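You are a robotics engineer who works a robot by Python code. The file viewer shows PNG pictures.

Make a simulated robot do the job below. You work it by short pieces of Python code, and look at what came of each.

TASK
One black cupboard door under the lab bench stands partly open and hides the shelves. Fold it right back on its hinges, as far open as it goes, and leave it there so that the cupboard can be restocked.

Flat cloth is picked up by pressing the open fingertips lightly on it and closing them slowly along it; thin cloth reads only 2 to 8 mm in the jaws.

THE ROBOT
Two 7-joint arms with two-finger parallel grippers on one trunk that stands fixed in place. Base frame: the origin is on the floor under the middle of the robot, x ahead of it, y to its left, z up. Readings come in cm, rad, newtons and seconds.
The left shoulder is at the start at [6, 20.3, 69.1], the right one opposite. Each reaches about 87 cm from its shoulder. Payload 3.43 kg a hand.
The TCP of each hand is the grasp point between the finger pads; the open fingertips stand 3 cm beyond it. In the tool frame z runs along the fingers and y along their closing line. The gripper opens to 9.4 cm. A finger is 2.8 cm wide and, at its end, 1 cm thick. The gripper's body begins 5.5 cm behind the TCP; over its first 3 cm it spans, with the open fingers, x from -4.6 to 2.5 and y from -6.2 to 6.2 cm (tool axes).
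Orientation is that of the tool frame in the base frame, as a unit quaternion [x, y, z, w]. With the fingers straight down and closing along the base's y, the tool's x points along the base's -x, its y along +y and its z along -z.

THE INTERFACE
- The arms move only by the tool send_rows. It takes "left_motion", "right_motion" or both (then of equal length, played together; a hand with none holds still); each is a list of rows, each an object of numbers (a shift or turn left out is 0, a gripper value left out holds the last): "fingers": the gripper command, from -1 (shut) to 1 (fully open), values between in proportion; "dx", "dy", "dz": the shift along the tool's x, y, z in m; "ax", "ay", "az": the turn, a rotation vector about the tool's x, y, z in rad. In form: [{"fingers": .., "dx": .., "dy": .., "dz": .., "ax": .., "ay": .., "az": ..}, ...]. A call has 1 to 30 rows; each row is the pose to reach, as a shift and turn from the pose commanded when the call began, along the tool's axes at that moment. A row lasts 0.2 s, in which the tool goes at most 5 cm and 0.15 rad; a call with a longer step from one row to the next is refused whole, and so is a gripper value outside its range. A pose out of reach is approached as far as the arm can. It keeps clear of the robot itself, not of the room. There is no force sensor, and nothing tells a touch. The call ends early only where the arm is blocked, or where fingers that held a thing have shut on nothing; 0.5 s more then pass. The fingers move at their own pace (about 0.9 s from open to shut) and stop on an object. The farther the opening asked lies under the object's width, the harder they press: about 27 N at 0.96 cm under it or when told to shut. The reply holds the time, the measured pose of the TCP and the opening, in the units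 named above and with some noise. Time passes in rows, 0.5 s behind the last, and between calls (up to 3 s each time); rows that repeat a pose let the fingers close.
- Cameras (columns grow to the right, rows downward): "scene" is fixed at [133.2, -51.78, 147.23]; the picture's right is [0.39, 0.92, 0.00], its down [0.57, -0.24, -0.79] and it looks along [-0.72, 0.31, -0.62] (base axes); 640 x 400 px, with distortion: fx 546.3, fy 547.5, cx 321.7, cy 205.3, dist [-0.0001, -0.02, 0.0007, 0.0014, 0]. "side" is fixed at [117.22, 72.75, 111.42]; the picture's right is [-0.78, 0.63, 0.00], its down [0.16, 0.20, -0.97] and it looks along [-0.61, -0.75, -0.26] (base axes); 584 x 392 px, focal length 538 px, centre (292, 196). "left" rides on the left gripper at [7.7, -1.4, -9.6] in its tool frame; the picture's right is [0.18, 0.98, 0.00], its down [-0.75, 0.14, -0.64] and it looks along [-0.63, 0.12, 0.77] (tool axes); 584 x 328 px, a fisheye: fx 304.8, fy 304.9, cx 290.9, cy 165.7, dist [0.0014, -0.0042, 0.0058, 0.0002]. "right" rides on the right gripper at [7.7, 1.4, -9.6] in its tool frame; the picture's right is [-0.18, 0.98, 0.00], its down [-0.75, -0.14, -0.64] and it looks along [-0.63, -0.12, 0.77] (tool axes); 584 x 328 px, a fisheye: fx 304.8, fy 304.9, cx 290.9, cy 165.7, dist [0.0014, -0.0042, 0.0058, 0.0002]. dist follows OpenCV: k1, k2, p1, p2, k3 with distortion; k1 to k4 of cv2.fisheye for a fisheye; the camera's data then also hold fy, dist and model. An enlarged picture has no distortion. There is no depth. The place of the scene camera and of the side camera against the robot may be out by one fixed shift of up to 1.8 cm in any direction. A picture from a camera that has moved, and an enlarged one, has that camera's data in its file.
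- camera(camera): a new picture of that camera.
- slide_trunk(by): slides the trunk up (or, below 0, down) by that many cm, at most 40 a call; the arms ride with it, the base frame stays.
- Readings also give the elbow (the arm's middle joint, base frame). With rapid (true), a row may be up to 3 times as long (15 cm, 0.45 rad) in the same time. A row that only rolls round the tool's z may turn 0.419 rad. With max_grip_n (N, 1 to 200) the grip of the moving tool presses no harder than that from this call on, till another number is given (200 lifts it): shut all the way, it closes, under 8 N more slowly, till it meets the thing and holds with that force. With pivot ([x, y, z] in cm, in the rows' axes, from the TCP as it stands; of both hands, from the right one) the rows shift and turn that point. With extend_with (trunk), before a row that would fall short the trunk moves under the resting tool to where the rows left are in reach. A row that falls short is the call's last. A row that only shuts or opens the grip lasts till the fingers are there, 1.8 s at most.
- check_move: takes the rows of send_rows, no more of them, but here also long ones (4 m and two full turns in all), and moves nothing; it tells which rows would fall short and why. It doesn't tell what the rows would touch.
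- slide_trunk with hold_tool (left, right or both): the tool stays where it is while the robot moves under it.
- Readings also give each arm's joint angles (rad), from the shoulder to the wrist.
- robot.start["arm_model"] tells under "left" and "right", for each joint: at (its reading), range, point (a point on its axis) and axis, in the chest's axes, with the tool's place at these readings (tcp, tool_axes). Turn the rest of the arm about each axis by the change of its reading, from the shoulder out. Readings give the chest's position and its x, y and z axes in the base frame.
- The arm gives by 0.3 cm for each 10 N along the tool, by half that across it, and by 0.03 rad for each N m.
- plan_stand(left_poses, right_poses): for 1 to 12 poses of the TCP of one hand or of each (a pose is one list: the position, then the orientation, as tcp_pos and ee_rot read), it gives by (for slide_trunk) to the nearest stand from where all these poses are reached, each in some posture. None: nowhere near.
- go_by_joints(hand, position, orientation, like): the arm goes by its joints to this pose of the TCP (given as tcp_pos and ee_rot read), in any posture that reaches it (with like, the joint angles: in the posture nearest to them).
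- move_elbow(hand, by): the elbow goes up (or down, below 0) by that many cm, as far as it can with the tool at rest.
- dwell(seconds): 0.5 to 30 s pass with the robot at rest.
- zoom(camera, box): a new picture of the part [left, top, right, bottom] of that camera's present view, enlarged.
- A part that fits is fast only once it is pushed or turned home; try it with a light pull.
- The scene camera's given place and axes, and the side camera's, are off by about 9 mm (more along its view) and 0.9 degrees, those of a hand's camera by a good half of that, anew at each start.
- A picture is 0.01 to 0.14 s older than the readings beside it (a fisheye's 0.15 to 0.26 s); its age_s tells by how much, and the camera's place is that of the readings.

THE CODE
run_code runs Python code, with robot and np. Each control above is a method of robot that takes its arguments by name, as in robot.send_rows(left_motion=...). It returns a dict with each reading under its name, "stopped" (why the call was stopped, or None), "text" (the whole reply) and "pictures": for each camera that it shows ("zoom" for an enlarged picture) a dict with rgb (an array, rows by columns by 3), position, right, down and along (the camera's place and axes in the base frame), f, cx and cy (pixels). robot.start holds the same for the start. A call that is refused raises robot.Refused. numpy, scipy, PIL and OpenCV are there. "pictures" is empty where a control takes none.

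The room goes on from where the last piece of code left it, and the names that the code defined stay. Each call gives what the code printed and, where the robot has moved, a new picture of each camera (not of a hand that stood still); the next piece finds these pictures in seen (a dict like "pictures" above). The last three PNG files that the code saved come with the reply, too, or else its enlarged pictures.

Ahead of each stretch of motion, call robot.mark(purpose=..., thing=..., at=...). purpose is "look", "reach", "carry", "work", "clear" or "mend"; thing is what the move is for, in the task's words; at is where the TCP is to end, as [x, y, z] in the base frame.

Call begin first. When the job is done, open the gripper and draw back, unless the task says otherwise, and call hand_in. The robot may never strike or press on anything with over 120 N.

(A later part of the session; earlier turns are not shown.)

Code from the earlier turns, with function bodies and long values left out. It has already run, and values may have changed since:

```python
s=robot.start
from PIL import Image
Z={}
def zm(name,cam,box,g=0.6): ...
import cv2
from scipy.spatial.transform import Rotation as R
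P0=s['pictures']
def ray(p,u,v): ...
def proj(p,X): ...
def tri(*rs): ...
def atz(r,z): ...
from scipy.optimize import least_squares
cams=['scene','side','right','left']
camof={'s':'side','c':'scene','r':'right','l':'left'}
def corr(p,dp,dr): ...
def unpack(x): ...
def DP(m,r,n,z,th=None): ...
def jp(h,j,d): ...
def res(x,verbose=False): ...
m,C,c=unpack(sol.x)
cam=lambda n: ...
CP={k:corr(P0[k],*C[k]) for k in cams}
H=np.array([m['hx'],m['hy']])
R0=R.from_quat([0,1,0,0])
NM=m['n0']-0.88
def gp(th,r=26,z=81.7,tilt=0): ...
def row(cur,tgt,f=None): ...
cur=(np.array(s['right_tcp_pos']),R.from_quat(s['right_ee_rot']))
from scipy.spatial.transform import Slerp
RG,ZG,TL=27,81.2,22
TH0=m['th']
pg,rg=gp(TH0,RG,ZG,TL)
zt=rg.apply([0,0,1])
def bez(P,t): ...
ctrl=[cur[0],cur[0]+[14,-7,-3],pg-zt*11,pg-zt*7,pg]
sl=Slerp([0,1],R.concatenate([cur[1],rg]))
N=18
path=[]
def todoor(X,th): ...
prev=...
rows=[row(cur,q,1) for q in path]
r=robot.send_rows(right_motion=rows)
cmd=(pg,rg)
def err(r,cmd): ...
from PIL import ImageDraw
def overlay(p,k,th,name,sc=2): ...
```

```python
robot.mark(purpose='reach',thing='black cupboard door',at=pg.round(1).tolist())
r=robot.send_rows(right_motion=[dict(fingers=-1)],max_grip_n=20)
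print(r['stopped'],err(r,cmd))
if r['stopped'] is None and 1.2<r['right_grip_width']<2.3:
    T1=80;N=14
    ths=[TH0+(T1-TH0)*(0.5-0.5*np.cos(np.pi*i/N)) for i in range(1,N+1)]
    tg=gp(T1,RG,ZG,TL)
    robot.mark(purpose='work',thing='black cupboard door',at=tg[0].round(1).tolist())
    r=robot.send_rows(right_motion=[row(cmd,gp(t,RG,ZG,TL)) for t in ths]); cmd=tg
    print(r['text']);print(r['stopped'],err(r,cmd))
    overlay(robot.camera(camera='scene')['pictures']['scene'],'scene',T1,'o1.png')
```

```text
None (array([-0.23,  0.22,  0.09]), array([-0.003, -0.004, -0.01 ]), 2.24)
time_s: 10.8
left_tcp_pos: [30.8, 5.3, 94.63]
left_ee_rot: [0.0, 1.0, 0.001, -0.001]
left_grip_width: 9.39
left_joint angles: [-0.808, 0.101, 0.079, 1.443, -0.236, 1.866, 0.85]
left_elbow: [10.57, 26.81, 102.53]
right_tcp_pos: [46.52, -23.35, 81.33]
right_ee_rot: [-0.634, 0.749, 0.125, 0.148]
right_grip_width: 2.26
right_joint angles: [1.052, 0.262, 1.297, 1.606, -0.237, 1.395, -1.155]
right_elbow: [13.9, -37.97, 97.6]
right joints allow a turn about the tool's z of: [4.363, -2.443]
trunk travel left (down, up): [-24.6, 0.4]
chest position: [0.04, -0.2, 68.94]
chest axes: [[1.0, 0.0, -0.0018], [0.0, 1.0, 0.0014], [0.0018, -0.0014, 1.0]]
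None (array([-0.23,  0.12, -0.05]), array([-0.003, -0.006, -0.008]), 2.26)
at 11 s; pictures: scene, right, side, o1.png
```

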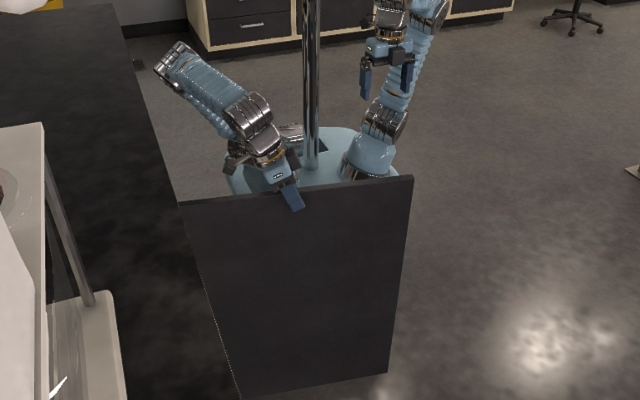

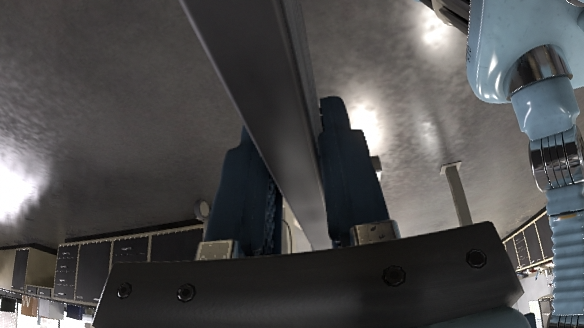

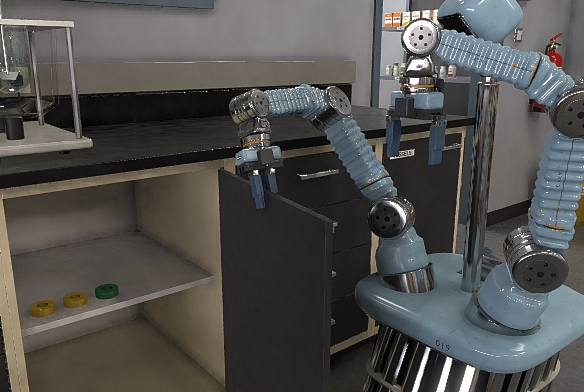

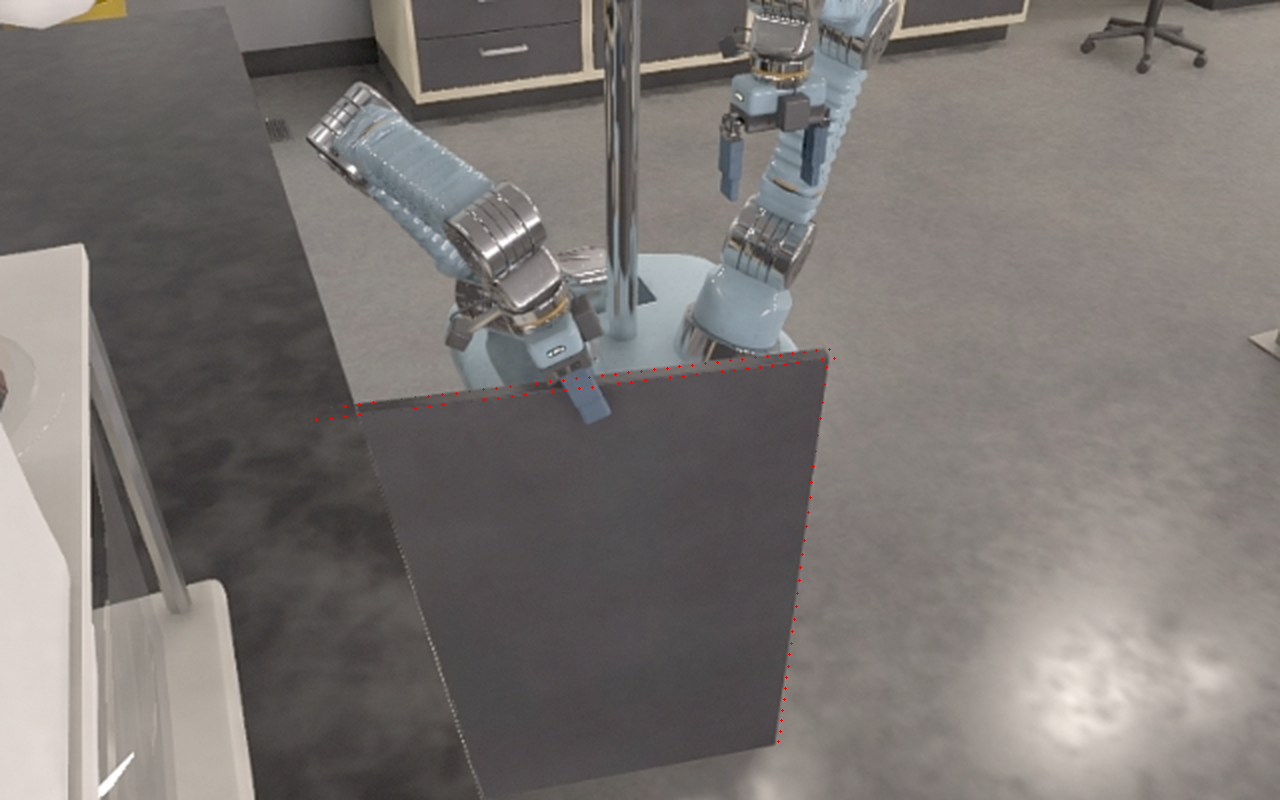

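```python
TH=80
def swing(t1,n):
    global TH,cmd,r
    ths=[TH+(t1-TH)*i/n for i in range(1,n+1)]
    tg=gp(t1,RG,ZG,TL)
    robot.mark(purpose='work',thing='black cupboard door',at=tg[0].round(1).tolist())
    r=robot.send_rows(right_motion=[row(cmd,gp(t,RG,ZG,TL)) for t in ths]); cmd=tg; TH=t1
    e=err(r,cmd); print(t1,r['stopped'],e,r['chest position'])
    return r['stopped'] is not None or e[0][1]<-0.1 or e[2]>2.4 or abs(e[1][0]+0.003)>0.012
for t1,n in((88,4),(90.5,2),(92.5,2)):
    if swing(t1,n): break
zm('s6','side',[200,130,420,280])
zm('r6','right',[180,60,420,270])
```

```text
88 None (array([-0.02,  0.09,  0.01]), array([-0.004, -0.007, -0.007]), 2.26) [0.02, -0.19, 68.94]
90.5 None (array([-0.03,  0.08, -0.15]), array([-0.003, -0.01 , -0.004]), 2.26) [0.03, -0.19, 68.93]
92.5 None (array([-0.03,  0.19, -0.12]), array([-0.003, -0.007, -0.006]), 2.26) [0.02, -0.19, 68.93]
s6 (392, 584, 3) {'position': [117.22, 72.75, 111.42], 'right': [-0.7768, 0.6298, 0.0], 'down': [0.1632, 0.2013, -0.9658], 'along': [-0.6083, -0.7502, -0.2592], 'f': 1407.3, 'cx': 245.0, 'cy': 172.5, 'age_s': 0.072}
r6 (584, 584, 3) {'position': [39.68, -33.54, 87.14], 'right': [-0.99, 0.1222, 0.0706], 'down': [0.1192, 0.4569, 0.8815], 'along': [0.0755, 0.8811, -0.4669], 'f': 672.1, 'cx': 267.0, 'cy': 293.8, 'age_s': 0.227}
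at 14 s; pictures: scene, right, side, s6.png, r6.png
```

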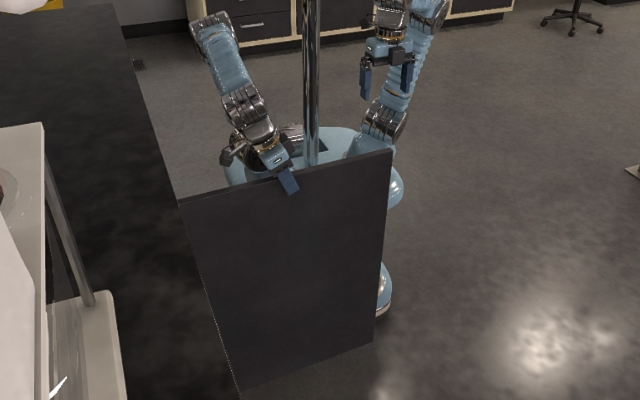

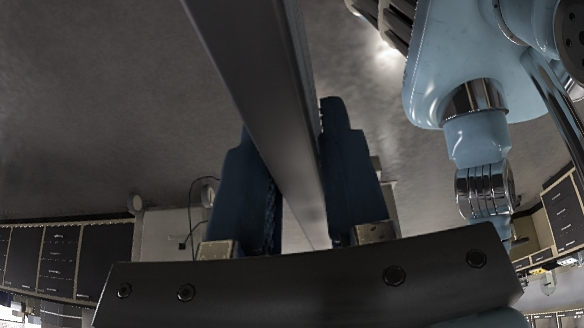

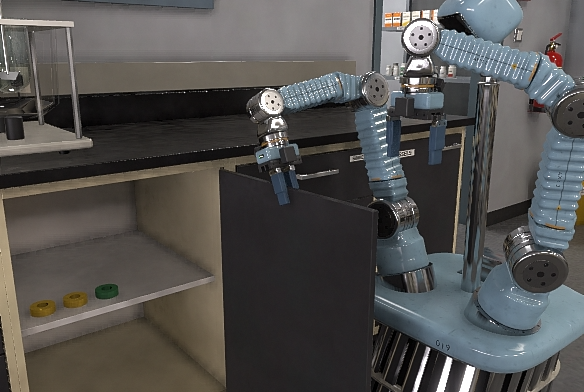

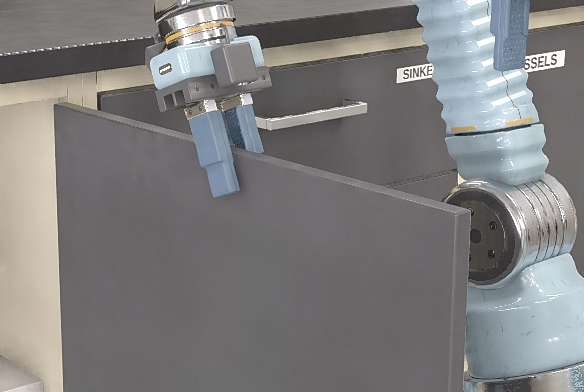

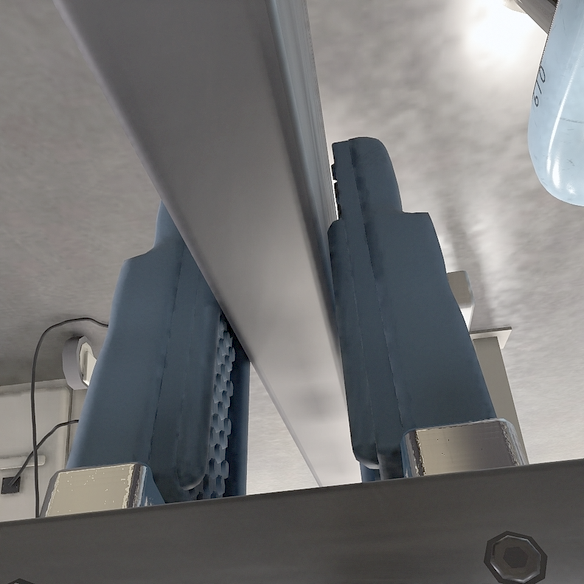

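```python
from scipy.optimize import minimize_scalar
def ang(n,uv,nn=0):
    f=lambda t:np.linalg.norm(proj(cam(n),DP(m,m['W'],m['n0']-nn,m['zt'],t))[0]-uv)
    o=minimize_scalar(f,bounds=(60,130),method='bounded');return round(o.x,2),round(o.fun,1)
print(ang('s6',(470,211)),ang('s6',(456,213),m['t']))
for z in (15,20,25,30,35,40):
    print(z,[atz(ray(cam('l1'),*uv),z)[:2].tolist() for uv in[(443,60),(462,88),(475,108),(495,122),(530,133),(583,144)]])
zm('l7','left',[0,0,400,200],0.55)
zm('r7','right',[290,0,500,150],0.55)
zm('c7','scene',[320,230,460,360],0.55)
```

```text
(np.float64(92.29), np.float64(0.2)) (np.float64(92.36), np.float64(1.7))
15 [[19.99, -20.11], [23.15, -16.78], [25.59, -14.35], [26.97, -10.43], [27.37, -3.4], [27.08, 7.51]]
20 [[20.18, -18.76], [23.17, -15.61], [25.46, -13.32], [26.77, -9.62], [27.14, -2.99], [26.88, 7.31]]
25 [[20.37, -17.41], [23.18, -14.45], [25.34, -12.29], [26.57, -8.81], [26.92, -2.57], [26.67, 7.11]]
30 [[20.57, -16.05], [23.2, -13.28], [25.22, -11.26], [26.37, -8.0], [26.7, -2.16], [26.47, 6.91]]
35 [[20.76, -14.7], [23.21, -12.12], [25.1, -10.23], [26.17, -7.19], [26.48, -1.74], [26.26, 6.72]]
40 [[20.95, -13.35], [23.22, -10.95], [24.98, -9.2], [25.97, -6.38], [26.26, -1.33], [26.05, 6.52]]
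l7 (584, 584, 3) {'position': [23.07, 3.78, 104.26], 'right': [-0.1837, 0.983, 0.0012], 'down': [0.7556, 0.1405, 0.6398], 'along': [0.6288, 0.1185, -0.7685], 'f': 279.2, 'cx': 466.9, 'cy': 401.5, 'age_s': 0.218}
r7 (584, 584, 3) {'position': [39.68, -33.54, 87.14], 'right': [-0.99, 0.1222, 0.0706], 'down': [0.1192, 0.4569, 0.8815], 'along': [0.0755, 0.8811, -0.4669], 'f': 621.3, 'cx': 1.8, 'cy': 538.3, 'age_s': 0.227}
c7 (397, 640, 3) {'position': [133.2, -51.78, 147.23], 'right': [0.3889, 0.9213, 0.0], 'down': [0.5698, -0.2406, -0.7858], 'along': [-0.7239, 0.3056, -0.6185], 'f': 1671.8, 'cx': 111.2, 'cy': -75.4, 'age_s': 0.074}
at 14 s; pictures: l7.png, r7.png, c7.png
```

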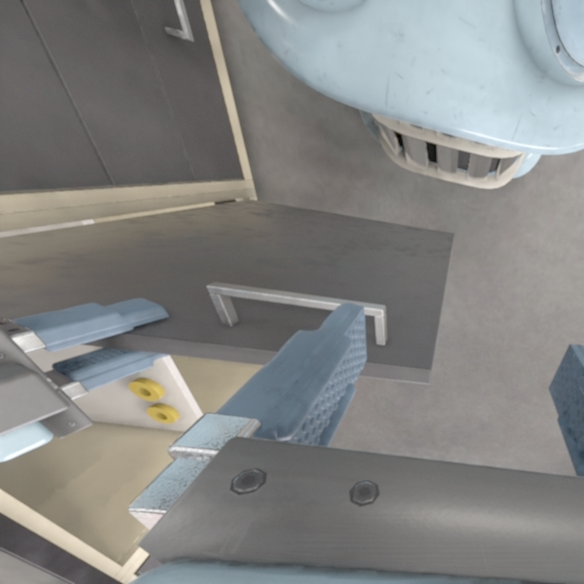

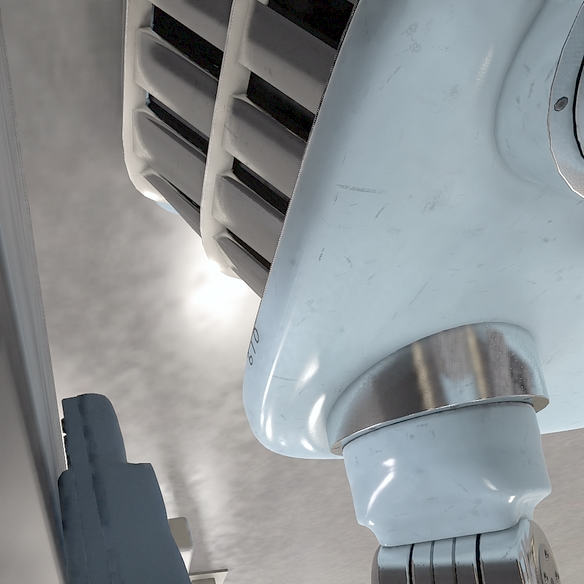

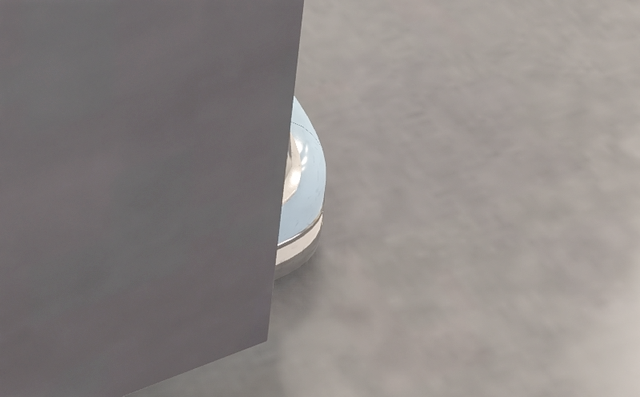

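```python
for t1 in(94.5,96.5,98.5,100.5,102.3):
    if swing(t1,2): break
zm('s8','side',[330,160,450,240])
zm('l8','left',[0,0,400,200],0.55)
```

```text
94.5 None (array([-0.02,  0.19, -0.09]), array([ 0.001, -0.009, -0.002]), 2.26) [0.04, -0.18, 68.92]
96.5 None (array([ 0.07,  0.12, -0.13]), array([ 0.   , -0.005, -0.003]), 2.26) [0.07, -0.2, 69.07]
98.5 None (array([-0.02,  0.04, -0.14]), array([ 0.001, -0.005, -0.002]), 2.25) [0.07, -0.17, 69.08]
100.5 None (array([-0.03, -0.05, -0.04]), array([-0.   , -0.009, -0.003]), 2.27) [0.06, -0.18, 69.07]
102.3 None (array([-0.05,  0.18, -0.  ]), array([ 0.002, -0.004, -0.007]), 2.27) [0.05, -0.18, 69.08]
s8 (392, 584, 3) {'position': [117.22, 72.75, 111.42], 'right': [-0.7768, 0.6298, 0.0], 'down': [0.1632, 0.2013, -0.9658], 'along': [-0.6083, -0.7502, -0.2592], 'f': 2620.7, 'cx': -184.9, 'cy': 176.5, 'age_s': 0.059}
l8 (584, 584, 3) {'position': [23.07, 3.8, 104.26], 'right': [-0.1837, 0.983, 0.0008], 'down': [0.7556, 0.1407, 0.6398], 'along': [0.6288, 0.1182, -0.7686], 'f': 279.2, 'cx': 466.9, 'cy': 401.5, 'age_s': 0.238}
at 18 s; pictures: scene, right, side, s8.png, l8.png
```

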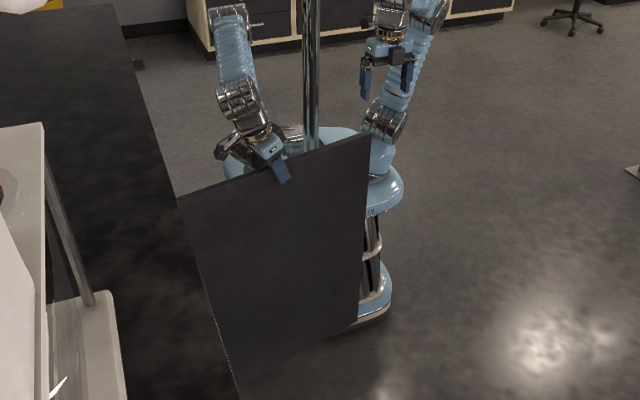

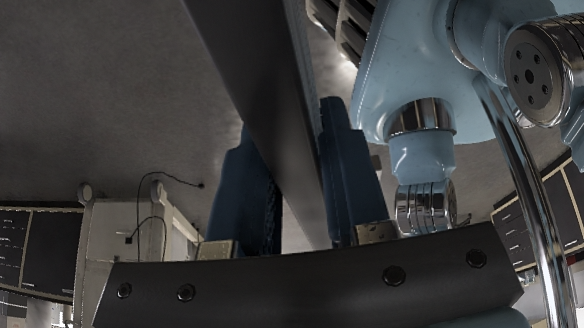

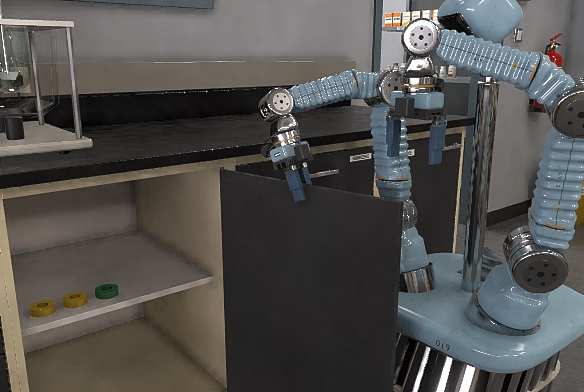

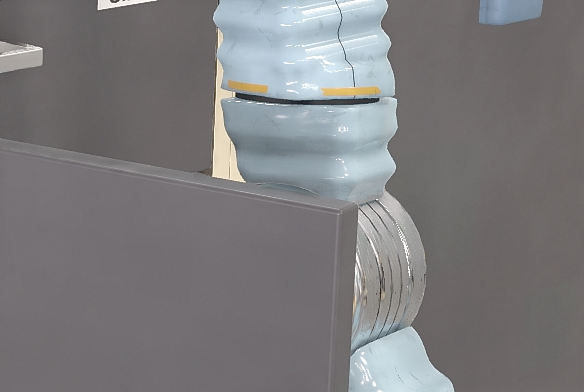

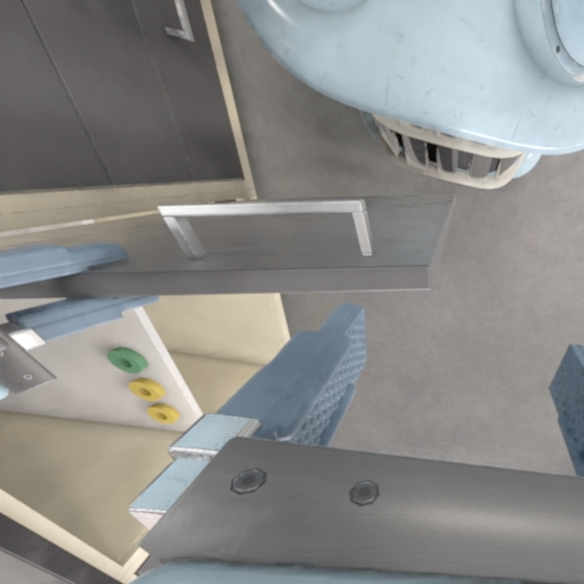

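```python
print(ang('s8',(356,205)),ang('s8',(339,209),m['t']))
zm('l9','left',[150,0,330,90],0.55)
zm('r9','right',[270,0,400,110],0.5)
zm('c9','scene',[300,220,420,360],0.5)
```

```text
(np.float64(101.91), np.float64(1.2)) (np.float64(102.12), np.float64(4.3))
l9 (584, 584, 3) {'position': [23.07, 3.8, 104.26], 'right': [-0.1837, 0.983, 0.0008], 'down': [0.7556, 0.1407, 0.6398], 'along': [0.6288, 0.1182, -0.7686], 'f': 829.9, 'cx': 464.8, 'cy': 671.1, 'age_s': 0.238}
r9 (584, 584, 3) {'position': [36.89, -34.19, 87.12], 'right': [-0.9964, -0.0502, 0.0676], 'down': [0.0359, 0.4738, 0.8799], 'along': [-0.0762, 0.8792, -0.4703], 'f': 1179.7, 'cx': 90.0, 'cy': 775.7, 'age_s': 0.213}
c9 (397, 640, 3) {'position': [133.2, -51.78, 147.23], 'right': [0.3889, 0.9213, 0.0], 'down': [0.5698, -0.2406, -0.7858], 'along': [-0.7239, 0.3056, -0.6185], 'f': 1552.1, 'cx': 211.3, 'cy': -41.8, 'age_s': 0.127}
at 18 s; pictures: l9.png, r9.png, c9.png
```

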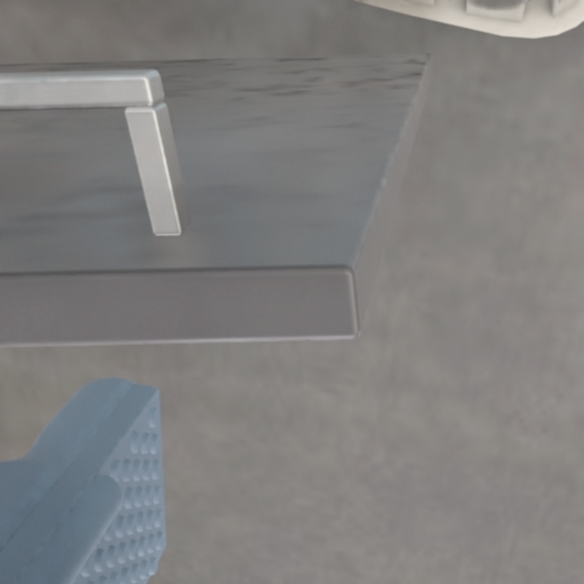

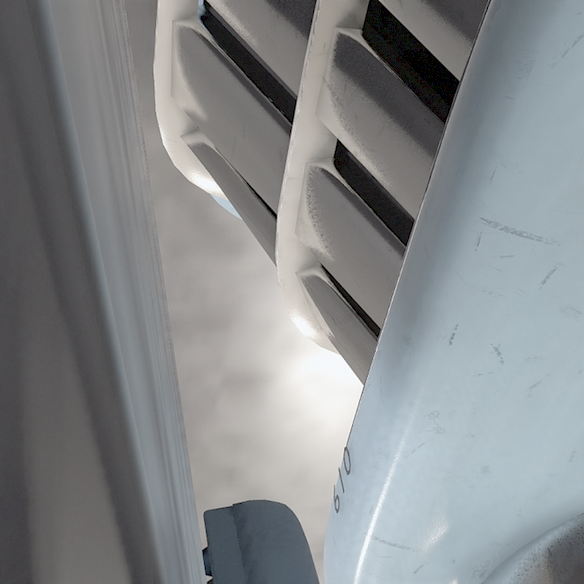

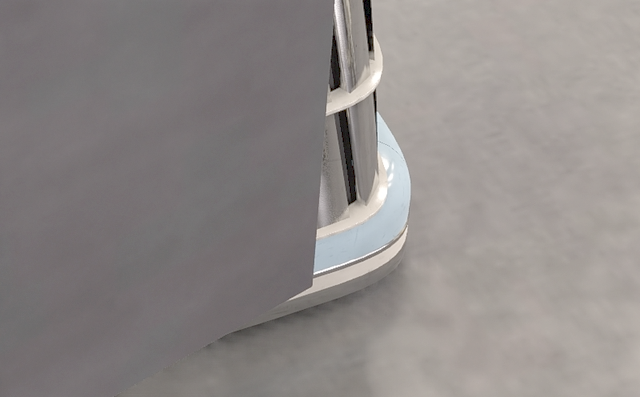

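```python
print('door',ang('l9',(352,268)),ang('l9',(358,336),m['t']))
print('corner',atz(ray(cam('l9'),429,55),m['zb']),DP(m,m['W'],m['n0'],m['zb'],102), proj(cam('c9'),DP(m,m['W'],m['n0']-1.8,m['zb'],102)))
for z in (10,12,14,16,18,20,22):
    print(z,'L',[atz(ray(cam('l9'),*uv),z)[:2].tolist() for uv in[(358,1),(400,13),(450,25),(500,34),(545,38)]])
    print('   R',[atz(ray(cam('r9'),*uv),z)[:2].tolist() for uv in[(157,0),(154,70),(160,135),(175,168),(210,193)]])
    print('   S',[atz(ray(cam('c9'),*uv),z)[:2].tolist() for uv in[(317,239),(350,230),(375,215),(388,190)]])
print('base foot',[atz(ray(cam('c9'),*uv),z).tolist() for uv in[(245,328),(313,307),(370,283)] for z in(0,3)])
zm('l10','left',[100,0,330,40],0.55)
zm('s10','side',[380,290,584,392],0.6)
```

```text
door (np.float64(102.78), np.float64(4.3)) (np.float64(102.79), np.float64(5.8))
corner [29.45  2.69 13.71] [29.8581333   2.70843254 13.70673904] [[324.51138049 293.22249187]]
10 L [[27.09, -4.11], [27.22, -0.37], [27.22, 4.14], [27.01, 8.67], [26.53, 12.73]]
   R [[25.74, 7.11], [25.54, 11.47], [24.72, 15.95], [23.42, 18.41], [20.65, 20.37]]
   S [[20.92, 7.36], [21.08, 11.64], [19.99, 15.54], [16.82, 18.92]]
12 L [[27.01, -3.94], [27.14, -0.27], [27.14, 4.14], [26.93, 8.57], [26.46, 12.54]]
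   R [[26.02, 6.04], [25.83, 10.28], [25.04, 14.65], [23.77, 17.04], [21.07, 18.96]]
   S [[22.56, 6.49], [22.71, 10.71], [21.64, 14.55], [18.52, 17.88]]
14 L [[26.92, -3.77], [27.05, -0.18], [27.05, 4.13], [26.85, 8.47], [26.39, 12.35]]
   R [[26.31, 4.96], [26.12, 9.1], [25.35, 13.34], [24.11, 15.68], [21.49, 17.54]]
   S [[24.2, 5.62], [24.35, 9.78], [23.3, 13.56], [20.22, 16.85]]
16 L [[26.84, -3.6], [26.96, -0.09], [26.96, 4.13], [26.77, 8.37], [26.32, 12.16]]
   R [[26.6, 3.89], [26.41, 7.91], [25.66, 12.04], [24.46, 14.31], [21.91, 16.12]]
   S [[25.84, 4.75], [25.99, 8.85], [24.95, 12.57], [21.92, 15.81]]
18 L [[26.76, -3.43], [26.88, -0.0], [26.88, 4.12], [26.68, 8.27], [26.25, 11.98]]
   R [[26.88, 2.82], [26.7, 6.72], [25.97, 10.74], [24.8, 12.94], [22.32, 14.7]]
   S [[27.48, 3.88], [27.62, 7.92], [26.6, 11.58], [23.62, 14.77]]
20 L [[26.67, -3.26], [26.79, 0.09], [26.79, 4.12], [26.6, 8.17], [26.18, 11.79]]
   R [[27.17, 1.74], [26.99, 5.54], [26.28, 9.44], [25.15, 11.58], [22.74, 13.29]]
   S [[29.12, 3.01], [29.26, 6.98], [28.26, 10.59], [25.32, 13.73]]
22 L [[26.59, -3.09], [26.71, 0.18], [26.71, 4.11], [26.52, 8.07], [26.1, 11.6]]
   R [[27.45, 0.67], [27.29, 4.35], [26.6, 8.13], [25.5, 10.21], [23.16, 11.87]]
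   S [[30.76, 2.14], [30.9, 6.05], [29.91, 9.6], [27.02, 12.7]]
base foot [[22.52, -2.42, 0.0], [24.78, -3.44, 3.0], [22.62, 6.54, 0.0], [24.87, 5.34, 3.0], [21.78, 14.71, 0.0], [24.05, 13.35, 3.0]]
l10 (584, 584, 3) {'position': [23.07, 3.8, 104.26], 'right': [-0.1837, 0.983, 0.0008], 'down': [0.7556, 0.1407, 0.6398], 'along': [0.6288, 0.1182, -0.7686], 'f': 604.1, 'cx': 497.2, 'cy': 640.3, 'age_s': 0.238}
s10 (392, 584, 3) {'position': [117.22, 72.75, 111.42], 'right': [-0.7768, 0.6298, 0.0], 'down': [0.1632, 0.2013, -0.9658], 'along': [-0.6083, -0.7502, -0.2592], 'f': 1541.6, 'cx': -251.9, 'cy': -169.1, 'age_s': 0.059}
at 18 s; pictures: l10.png, s10.png
```

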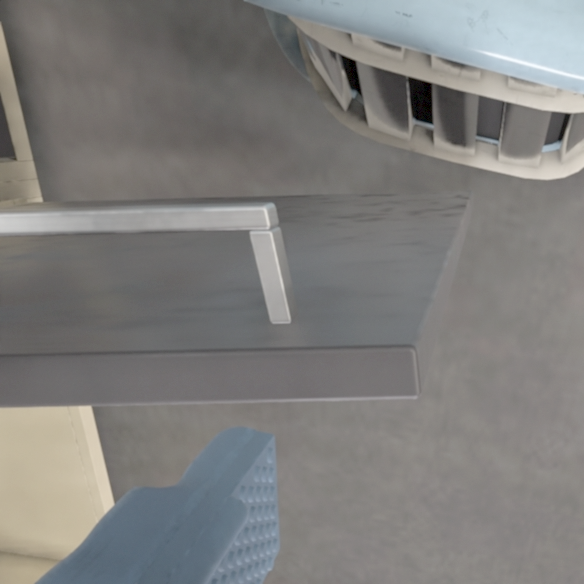

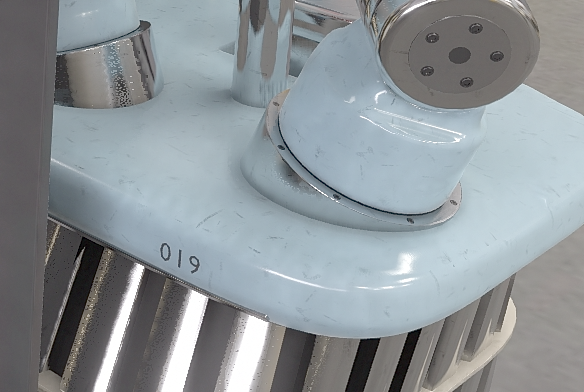

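```python
swing(104.1,3)
zm('s11','side',[330,160,450,240])
zm('l11','left',[170,0,290,30],0.55)
```

```text
104.1 None (array([ 0.18,  0.2 , -0.08]), array([ 0.001, -0.006, -0.008]), 2.27) [0.05, -0.17, 69.07]
s11 (392, 584, 3) {'position': [117.22, 72.75, 111.42], 'right': [-0.7768, 0.6298, 0.0], 'down': [0.1632, 0.2013, -0.9658], 'along': [-0.6083, -0.7502, -0.2592], 'f': 2620.7, 'cx': -184.9, 'cy': 176.5, 'age_s': 0.093}
l11 (584, 584, 3) {'position': [23.08, 3.79, 104.25], 'right': [-0.1837, 0.983, 0.001], 'down': [0.7557, 0.1406, 0.6397], 'along': [0.6287, 0.1183, -0.7686], 'f': 1252.1, 'cx': 587.7, 'cy': 993.0, 'age_s': 0.239}
at 19 s; pictures: scene, right, side, s11.png, l11.png
```

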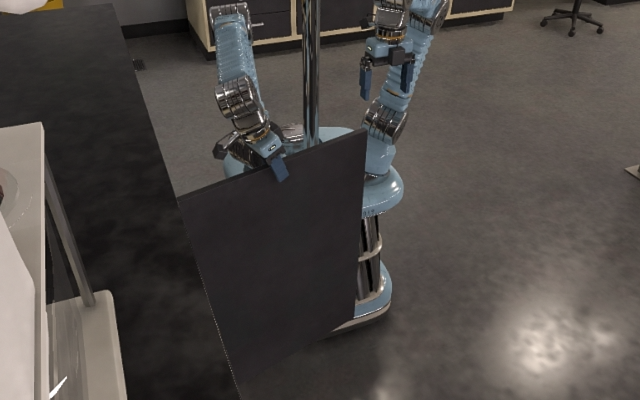

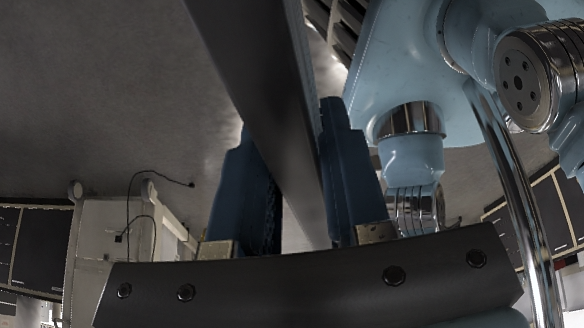

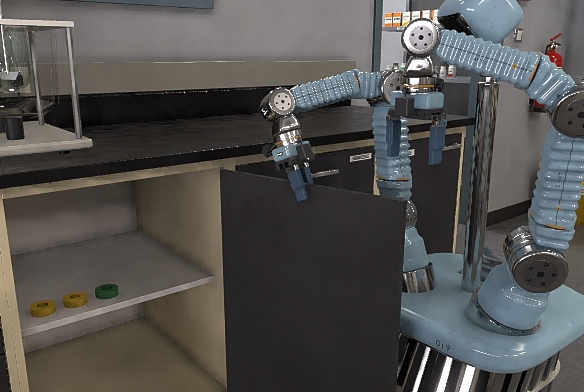

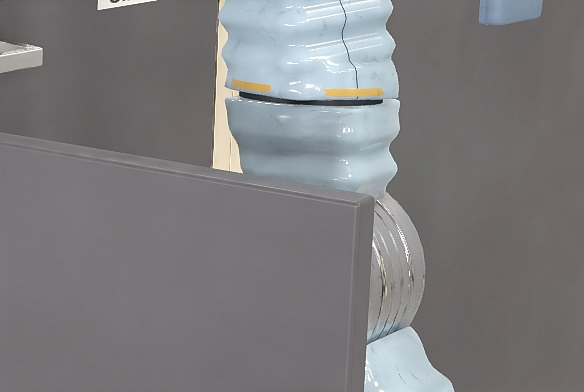

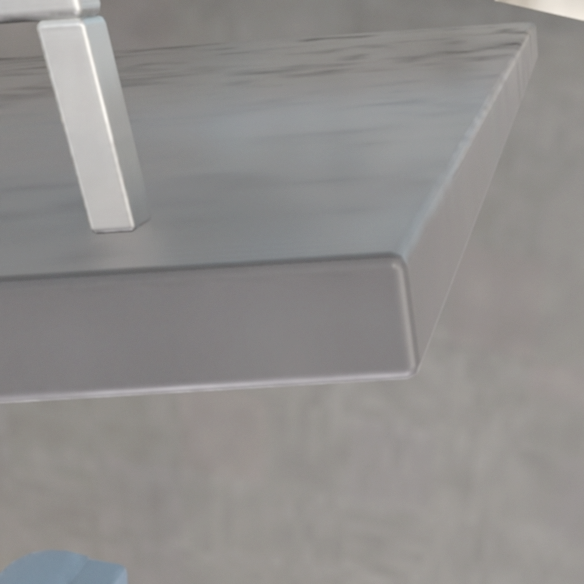

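```python
print(ang('s11',(374,196)),ang('l11',(404,253)))
print(atz(ray(cam('l11'),535,22),m['zb']),atz(ray(cam('l11'),540,10),17.5),atz(ray(cam('l11'),497,1),17.5))
```

```text
(np.float64(103.76), np.float64(2.2)) (np.float64(104.76), np.float64(4.1))
[27.55  2.46 13.71] [26.81  2.71 17.5 ] [26.86  0.36 17.5 ]
at 19 s; pictures: none, as the robot has not moved
```

```python
swing(105.3,4)
zm('s12','side',[330,160,450,240])
zm('l12','left',[170,0,290,30],0.55)
zm('l13','left',[200,0,360,10],0.55)
```

```text
105.3 None (array([ 0.07, -0.07, -0.13]), array([ 0.005, -0.009,  0.007]), 2.26) [0.17, -0.09, 69.05]
s12 (392, 584, 3) {'position': [117.22, 72.75, 111.42], 'right': [-0.7768, 0.6298, 0.0], 'down': [0.1632, 0.2013, -0.9658], 'along': [-0.6083, -0.7502, -0.2592], 'f': 2620.7, 'cx': -184.9, 'cy': 176.5, 'age_s': 0.093}
l12 (584, 584, 3) {'position': [23.21, 3.9, 104.41], 'right': [-0.1843, 0.9829, 0.0012], 'down': [0.7548, 0.1408, 0.6407], 'along': [0.6295, 0.119, -0.7678], 'f': 1252.1, 'cx': 587.7, 'cy': 993.0, 'age_s': 0.239}
l13 (584, 584, 3) {'position': [23.21, 3.9, 104.41], 'right': [-0.1843, 0.9829, 0.0012], 'down': [0.7548, 0.1408, 0.6407], 'along': [0.6295, 0.119, -0.7678], 'f': 973.3, 'cx': 333.8, 'cy': 868.9, 'age_s': 0.239}
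at 20 s; pictures: scene, side, s12.png, l12.png, l13.png
```

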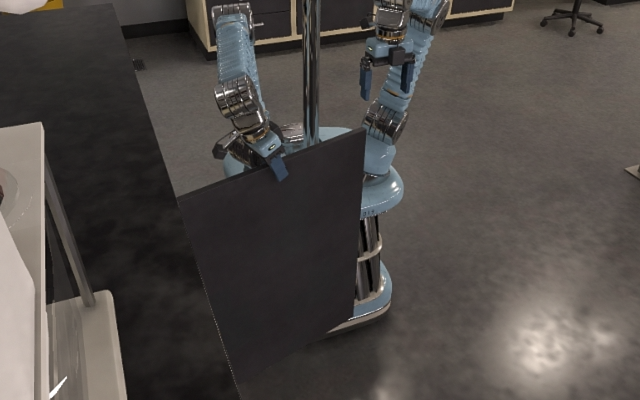

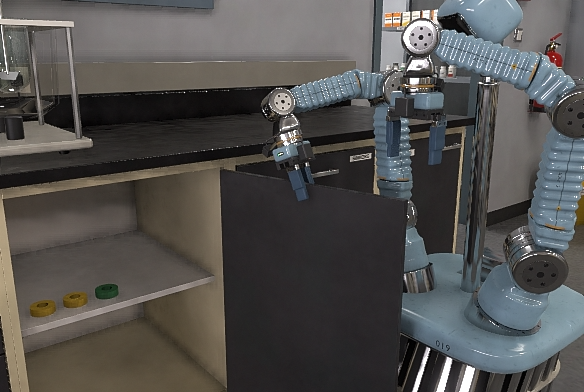

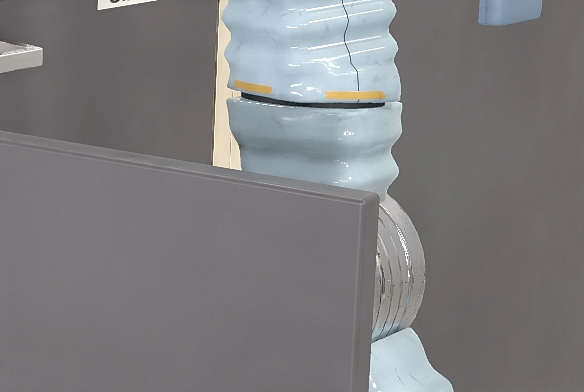

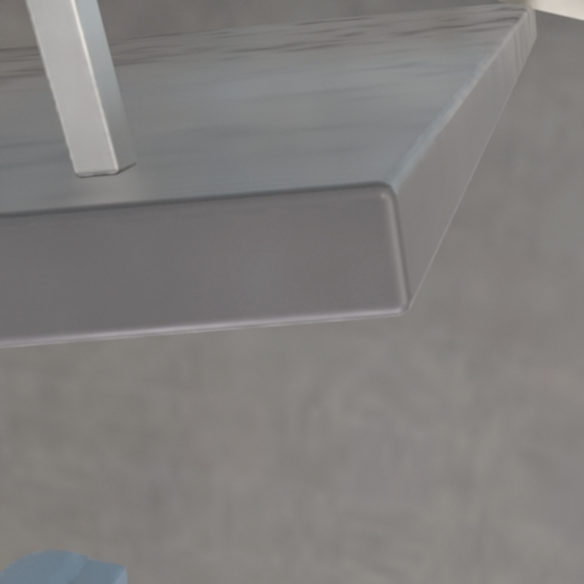

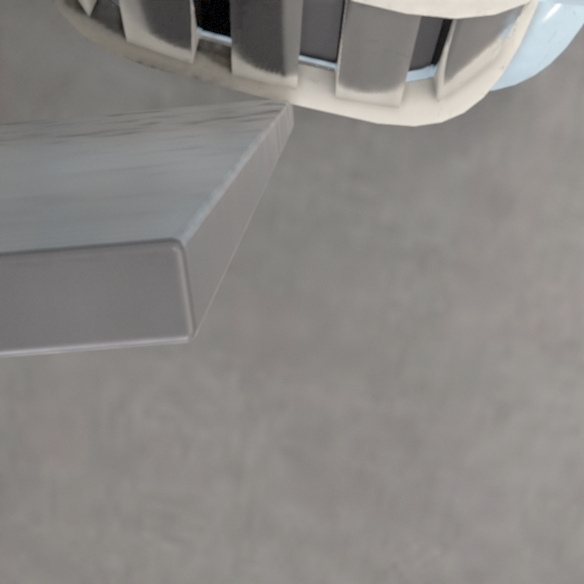

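```python
print(ang('s12',(379,193.5)))
pr=robot.camera(camera='right')['pictures']['right']
print(proj(corr(pr,*C['right']),[26.9,2.3,17.5]))
zm('r14','right',[275,0,345,8],0.45)
zm('l14','left',[252,0,312,8],0.55)
```

```text
(np.float64(104.29), np.float64(2.3))
[[297.77703399 -13.20445791]]
r14 (584, 584, 3) {'position': [36.31, -34.38, 87.18], 'right': [-0.9937, -0.0904, 0.0666], 'down': [0.016, 0.4731, 0.8808], 'along': [-0.1112, 0.8764, -0.4686], 'f': 2178.6, 'cx': 137.5, 'cy': 1577.6, 'age_s': 0.215}
l14 (584, 584, 3) {'position': [23.21, 3.9, 104.41], 'right': [-0.1843, 0.9829, 0.0012], 'down': [0.7548, 0.1408, 0.6407], 'along': [0.6295, 0.119, -0.7678], 'f': 2178.6, 'cx': 362.9, 'cy': 1573.2, 'age_s': 0.239}
at 20 s; pictures: r14.png, l14.png
```

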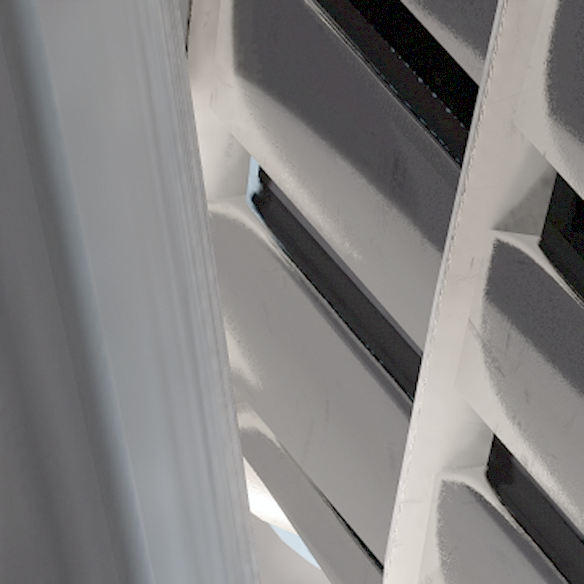

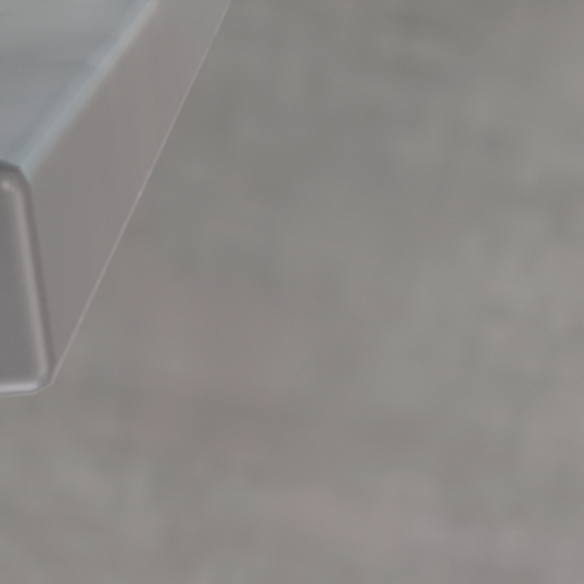

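```python
for z in (12,14,16,17.5,19):
    X=atz(ray(cam('r14'),189,62),z);print(z,X,todoor(X,104.6).round(2), proj(cam('r14'),DP(m,m['W'],m['n0'],z,104.6)).round(0))
zm('l15','left',[225,0,355,8],0.55)
a=Image.open('l15.png').crop((200,0,340,105)).resize((980,735),Image.BICUBIC);a.save('l15b.png')
zm('r15','right',[250,0,360,8],0.45)
```

```text
12 [26.51  3.2  12.  ] [55.05  0.45 12.  ] [[162.  25.]]
14 [26.76  2.2  14.  ] [54.02  0.46 14.  ] [[166.  60.]]
16 [27.02  1.2  16.  ] [52.99  0.46 16.  ] [[171.  96.]]
17.5 [27.21  0.45 17.5 ] [52.22  0.47 17.5 ] [[175. 123.]]
19 [27.41 -0.31 19.  ] [51.43  0.47 19.  ] [[178. 152.]]
l15 (584, 584, 3) {'position': [23.21, 3.9, 104.41], 'right': [-0.1843, 0.9829, 0.0012], 'down': [0.7548, 0.1408, 0.6407], 'along': [0.6295, 0.119, -0.7678], 'f': 1210.3, 'cx': 296.1, 'cy': 1008.3, 'age_s': 0.239}
r15 (584, 584, 3) {'position': [36.31, -34.38, 87.18], 'right': [-0.9937, -0.0904, 0.0666], 'down': [0.016, 0.4731, 0.8808], 'along': [-0.1112, 0.8764, -0.4686], 'f': 1434.9, 'cx': 215.2, 'cy': 1142.1, 'age_s': 0.215}
at 20 s; pictures: l15.png, l15b.png, r15.png
```

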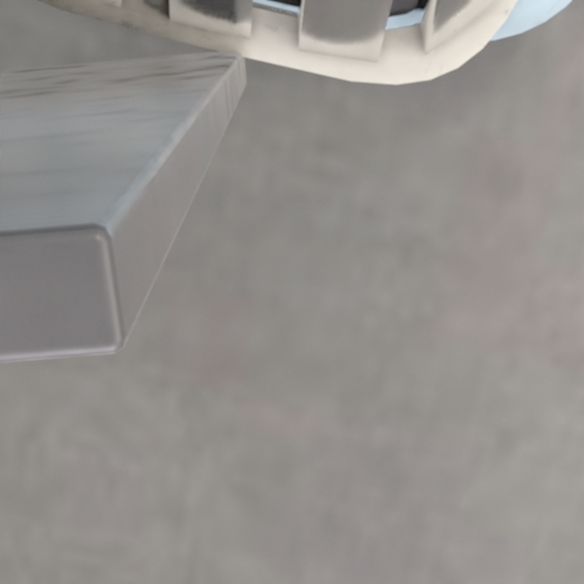

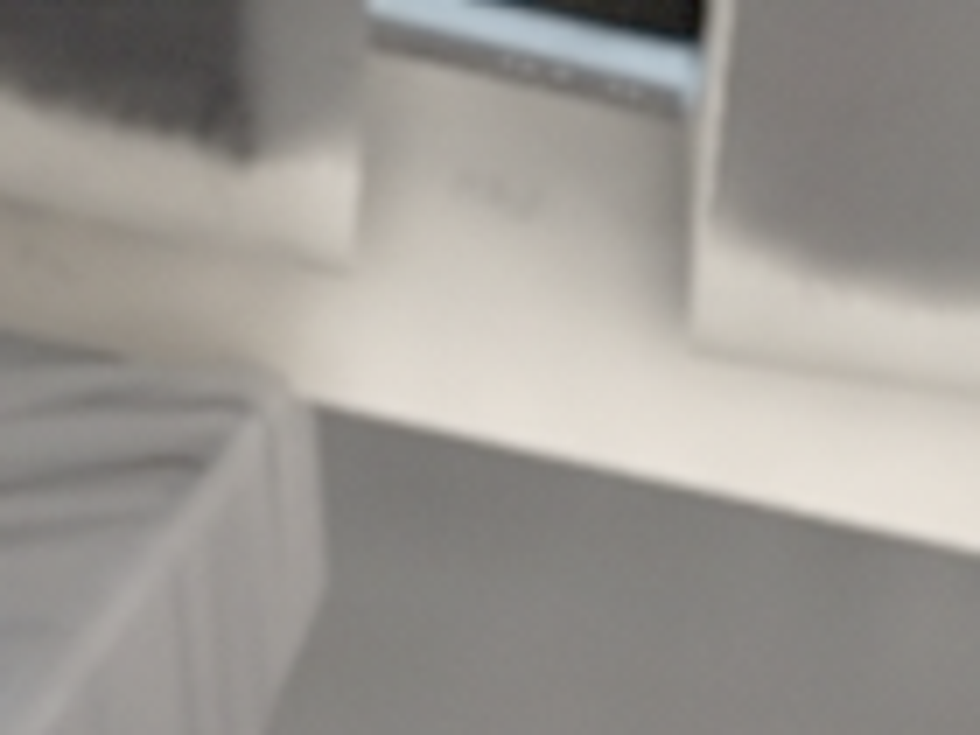

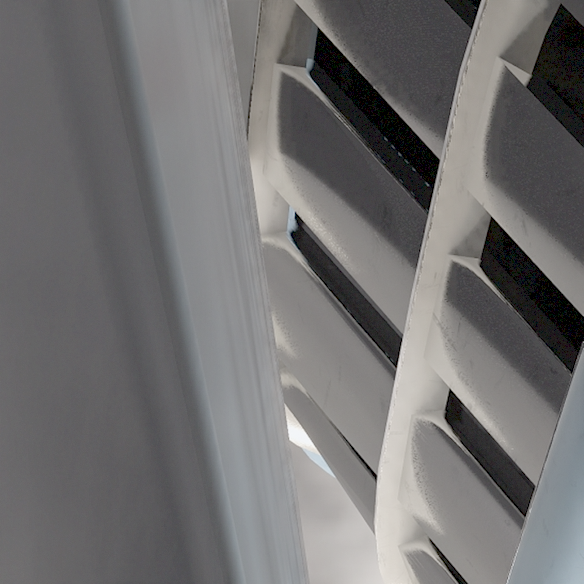

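```python
print(r['text'])
q=robot.camera(camera='scene'); print(q['text'])
zm('c16','scene',[320,275,400,345],0.45)
```

```text
time_s: 19.8
left_tcp_pos: [30.84, 5.36, 94.57]
left_ee_rot: [0.0, 1.0, 0.001, -0.001]
left_grip_width: 9.39
left_joint angles: [-0.808, 0.101, 0.08, 1.442, -0.236, 1.868, 0.85]
left_elbow: [10.89, 26.9, 102.52]
right_tcp_pos: [34.86, -23.72, 81.29]
right_ee_rot: [0.777, -0.598, -0.154, -0.12]
right_grip_width: 2.26
right_joint angles: [1.218, -0.309, 0.974, 1.868, 0.255, 1.555, -2.112]
right_elbow: [5.82, -23.19, 103.25]
right joints allow a turn about the tool's z of: [5.934, -1.047]
trunk travel left (down, up): [-24.6, 0.4]
chest position: [0.17, -0.09, 69.05]
chest axes: [[1.0, 0.0001, -0.0027], [-0.0001, 1.0, 0.0011], [0.0027, -0.0011, 1.0]]
taken
c16 (397, 640, 3) {'position': [133.2, -51.78, 147.23], 'right': [0.3889, 0.9213, 0.0], 'down': [0.5698, -0.2406, -0.7858], 'along': [-0.7239, 0.3056, -0.6185], 'f': 3102.2, 'cx': 102.8, 'cy': -394.5, 'age_s': 0.095}
at 20 s; pictures: c16.png
```

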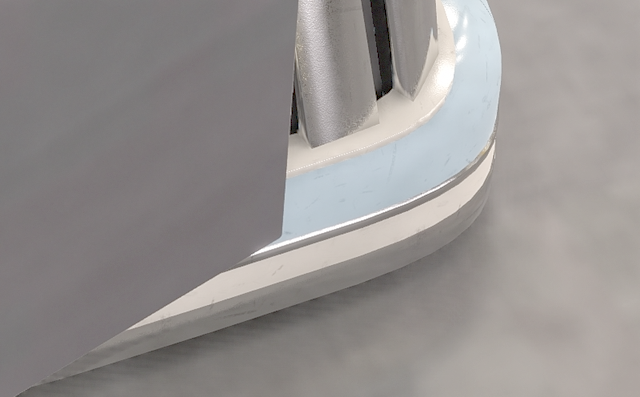

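```python
def warp(p,f=3000,x0=0.0,y0=0.04,w=480,h=600):
    u,v=np.meshgrid(np.arange(w),np.arange(h))
    mx=(p['cx']+p['f']*(x0+u/f)).astype(np.float32);my=(p['cy']+p['f']*(y0+v/f)).astype(np.float32)
    return cv2.remap(p['rgb'],mx,my,cv2.INTER_CUBIC)
W={k:warp(Z[k]) for k in('c1','c7','c9','c16')}
Image.fromarray(((np.hstack(list(W.values()))/255.)**0.6*255).astype(np.uint8)).save('cmp.png')
```

```text
at 20 s; pictures: cmp.png
```

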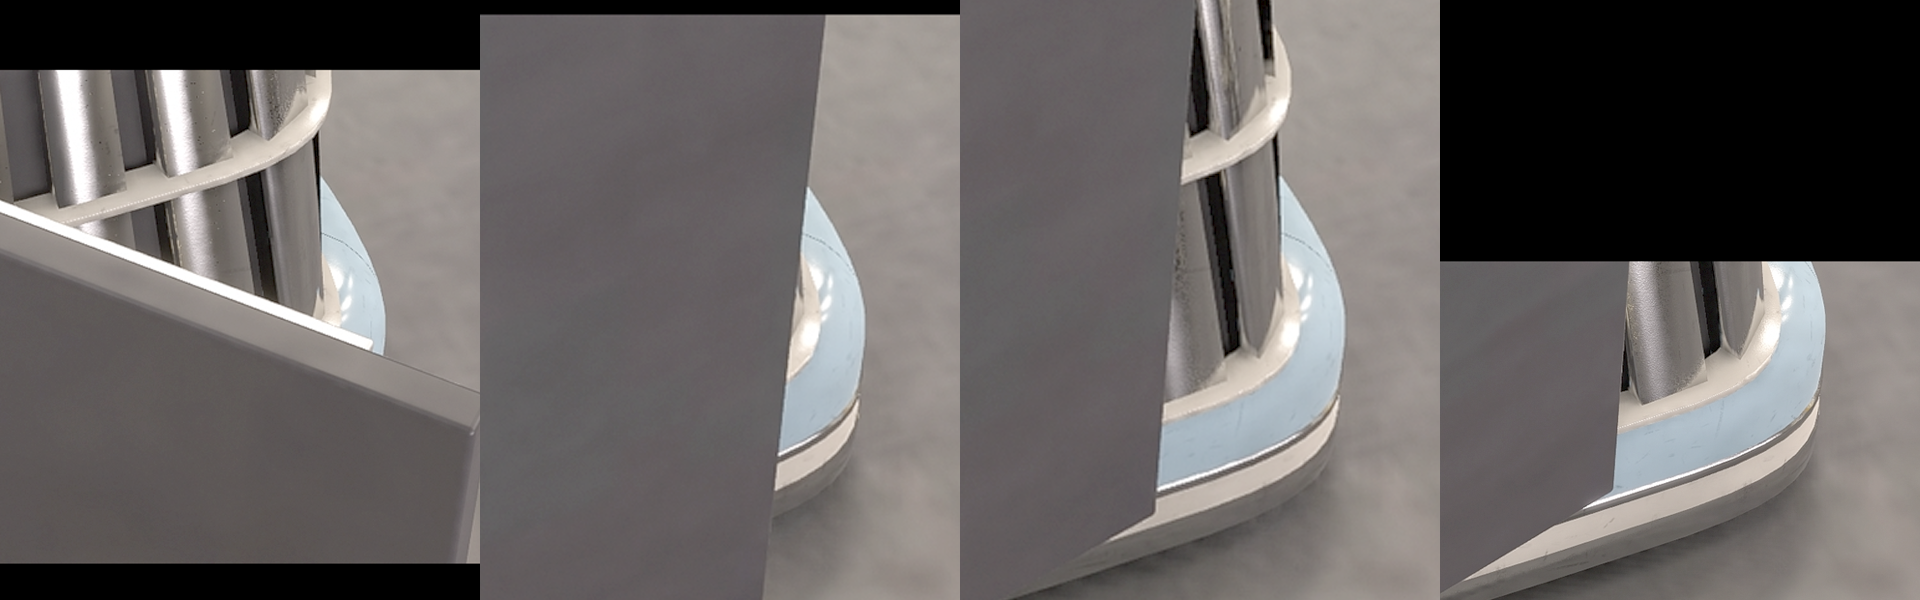

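```python
from scipy import ndimage as ndi
def reg(a,b,box):
    A=ndi.gaussian_filter(W[a].astype(float),(1.2,1.2,0));B=ndi.gaussian_filter(W[b].astype(float),(1.2,1.2,0))
    u,v=np.meshgrid(np.arange(box[0],box[2]),np.arange(box[1],box[3]))
    def f(x):
        return np.concatenate([(ndi.map_coordinates(B[...,k],[v+x[1],u+x[0]],order=1)*x[2]+x[3]-A[v,u,k]).ravel() for k in range(3)])
    return least_squares(f,[0.1,0.1,1,0],loss='soft_l1',f_scale=3).x[:2].round(2)
print('mid ring c1->c9',reg('c1','c9',(245,85,340,175)),'base',reg('c1','c9',(345,200,395,300)))
print('low ring c7->c9',reg('c7','c9',(316,335,350,385)),'base',reg('c7','c9',(310,400,390,510)))
print('low ring c9->c16',reg('c9','c16',(240,330,350,410)),'base',reg('c9','c16',(310,400,390,510)))
zm('c17','scene',[340,170,440,290],0.6)
zm('s17','side',[440,320,584,392],0.6)
```

```text
mid ring c1->c9 [-0.69  0.3 ] base [-0.3  -0.38]
low ring c7->c9 [ 0.38 -0.99] base [-0.05 -0.09]
low ring c9->c16 [0.47 0.75] base [0.38 0.44]
c17 (397, 640, 3) {'position': [133.2, -51.78, 147.23], 'right': [0.3889, 0.9213, 0.0], 'down': [0.5698, -0.2406, -0.7858], 'along': [-0.7239, 0.3056, -0.6185], 'f': 1811.7, 'cx': 93.6, 'cy': 116.6, 'age_s': 0.095}
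s17 (392, 584, 3) {'position': [117.22, 72.75, 111.42], 'right': [-0.7768, 0.6298, 0.0], 'down': [0.1632, 0.2013, -0.9658], 'along': [-0.6083, -0.7502, -0.2592], 'f': 2183.9, 'cx': -600.2, 'cy': -402.9, 'age_s': 0.093}
at 20 s; pictures: c17.png, s17.png
```

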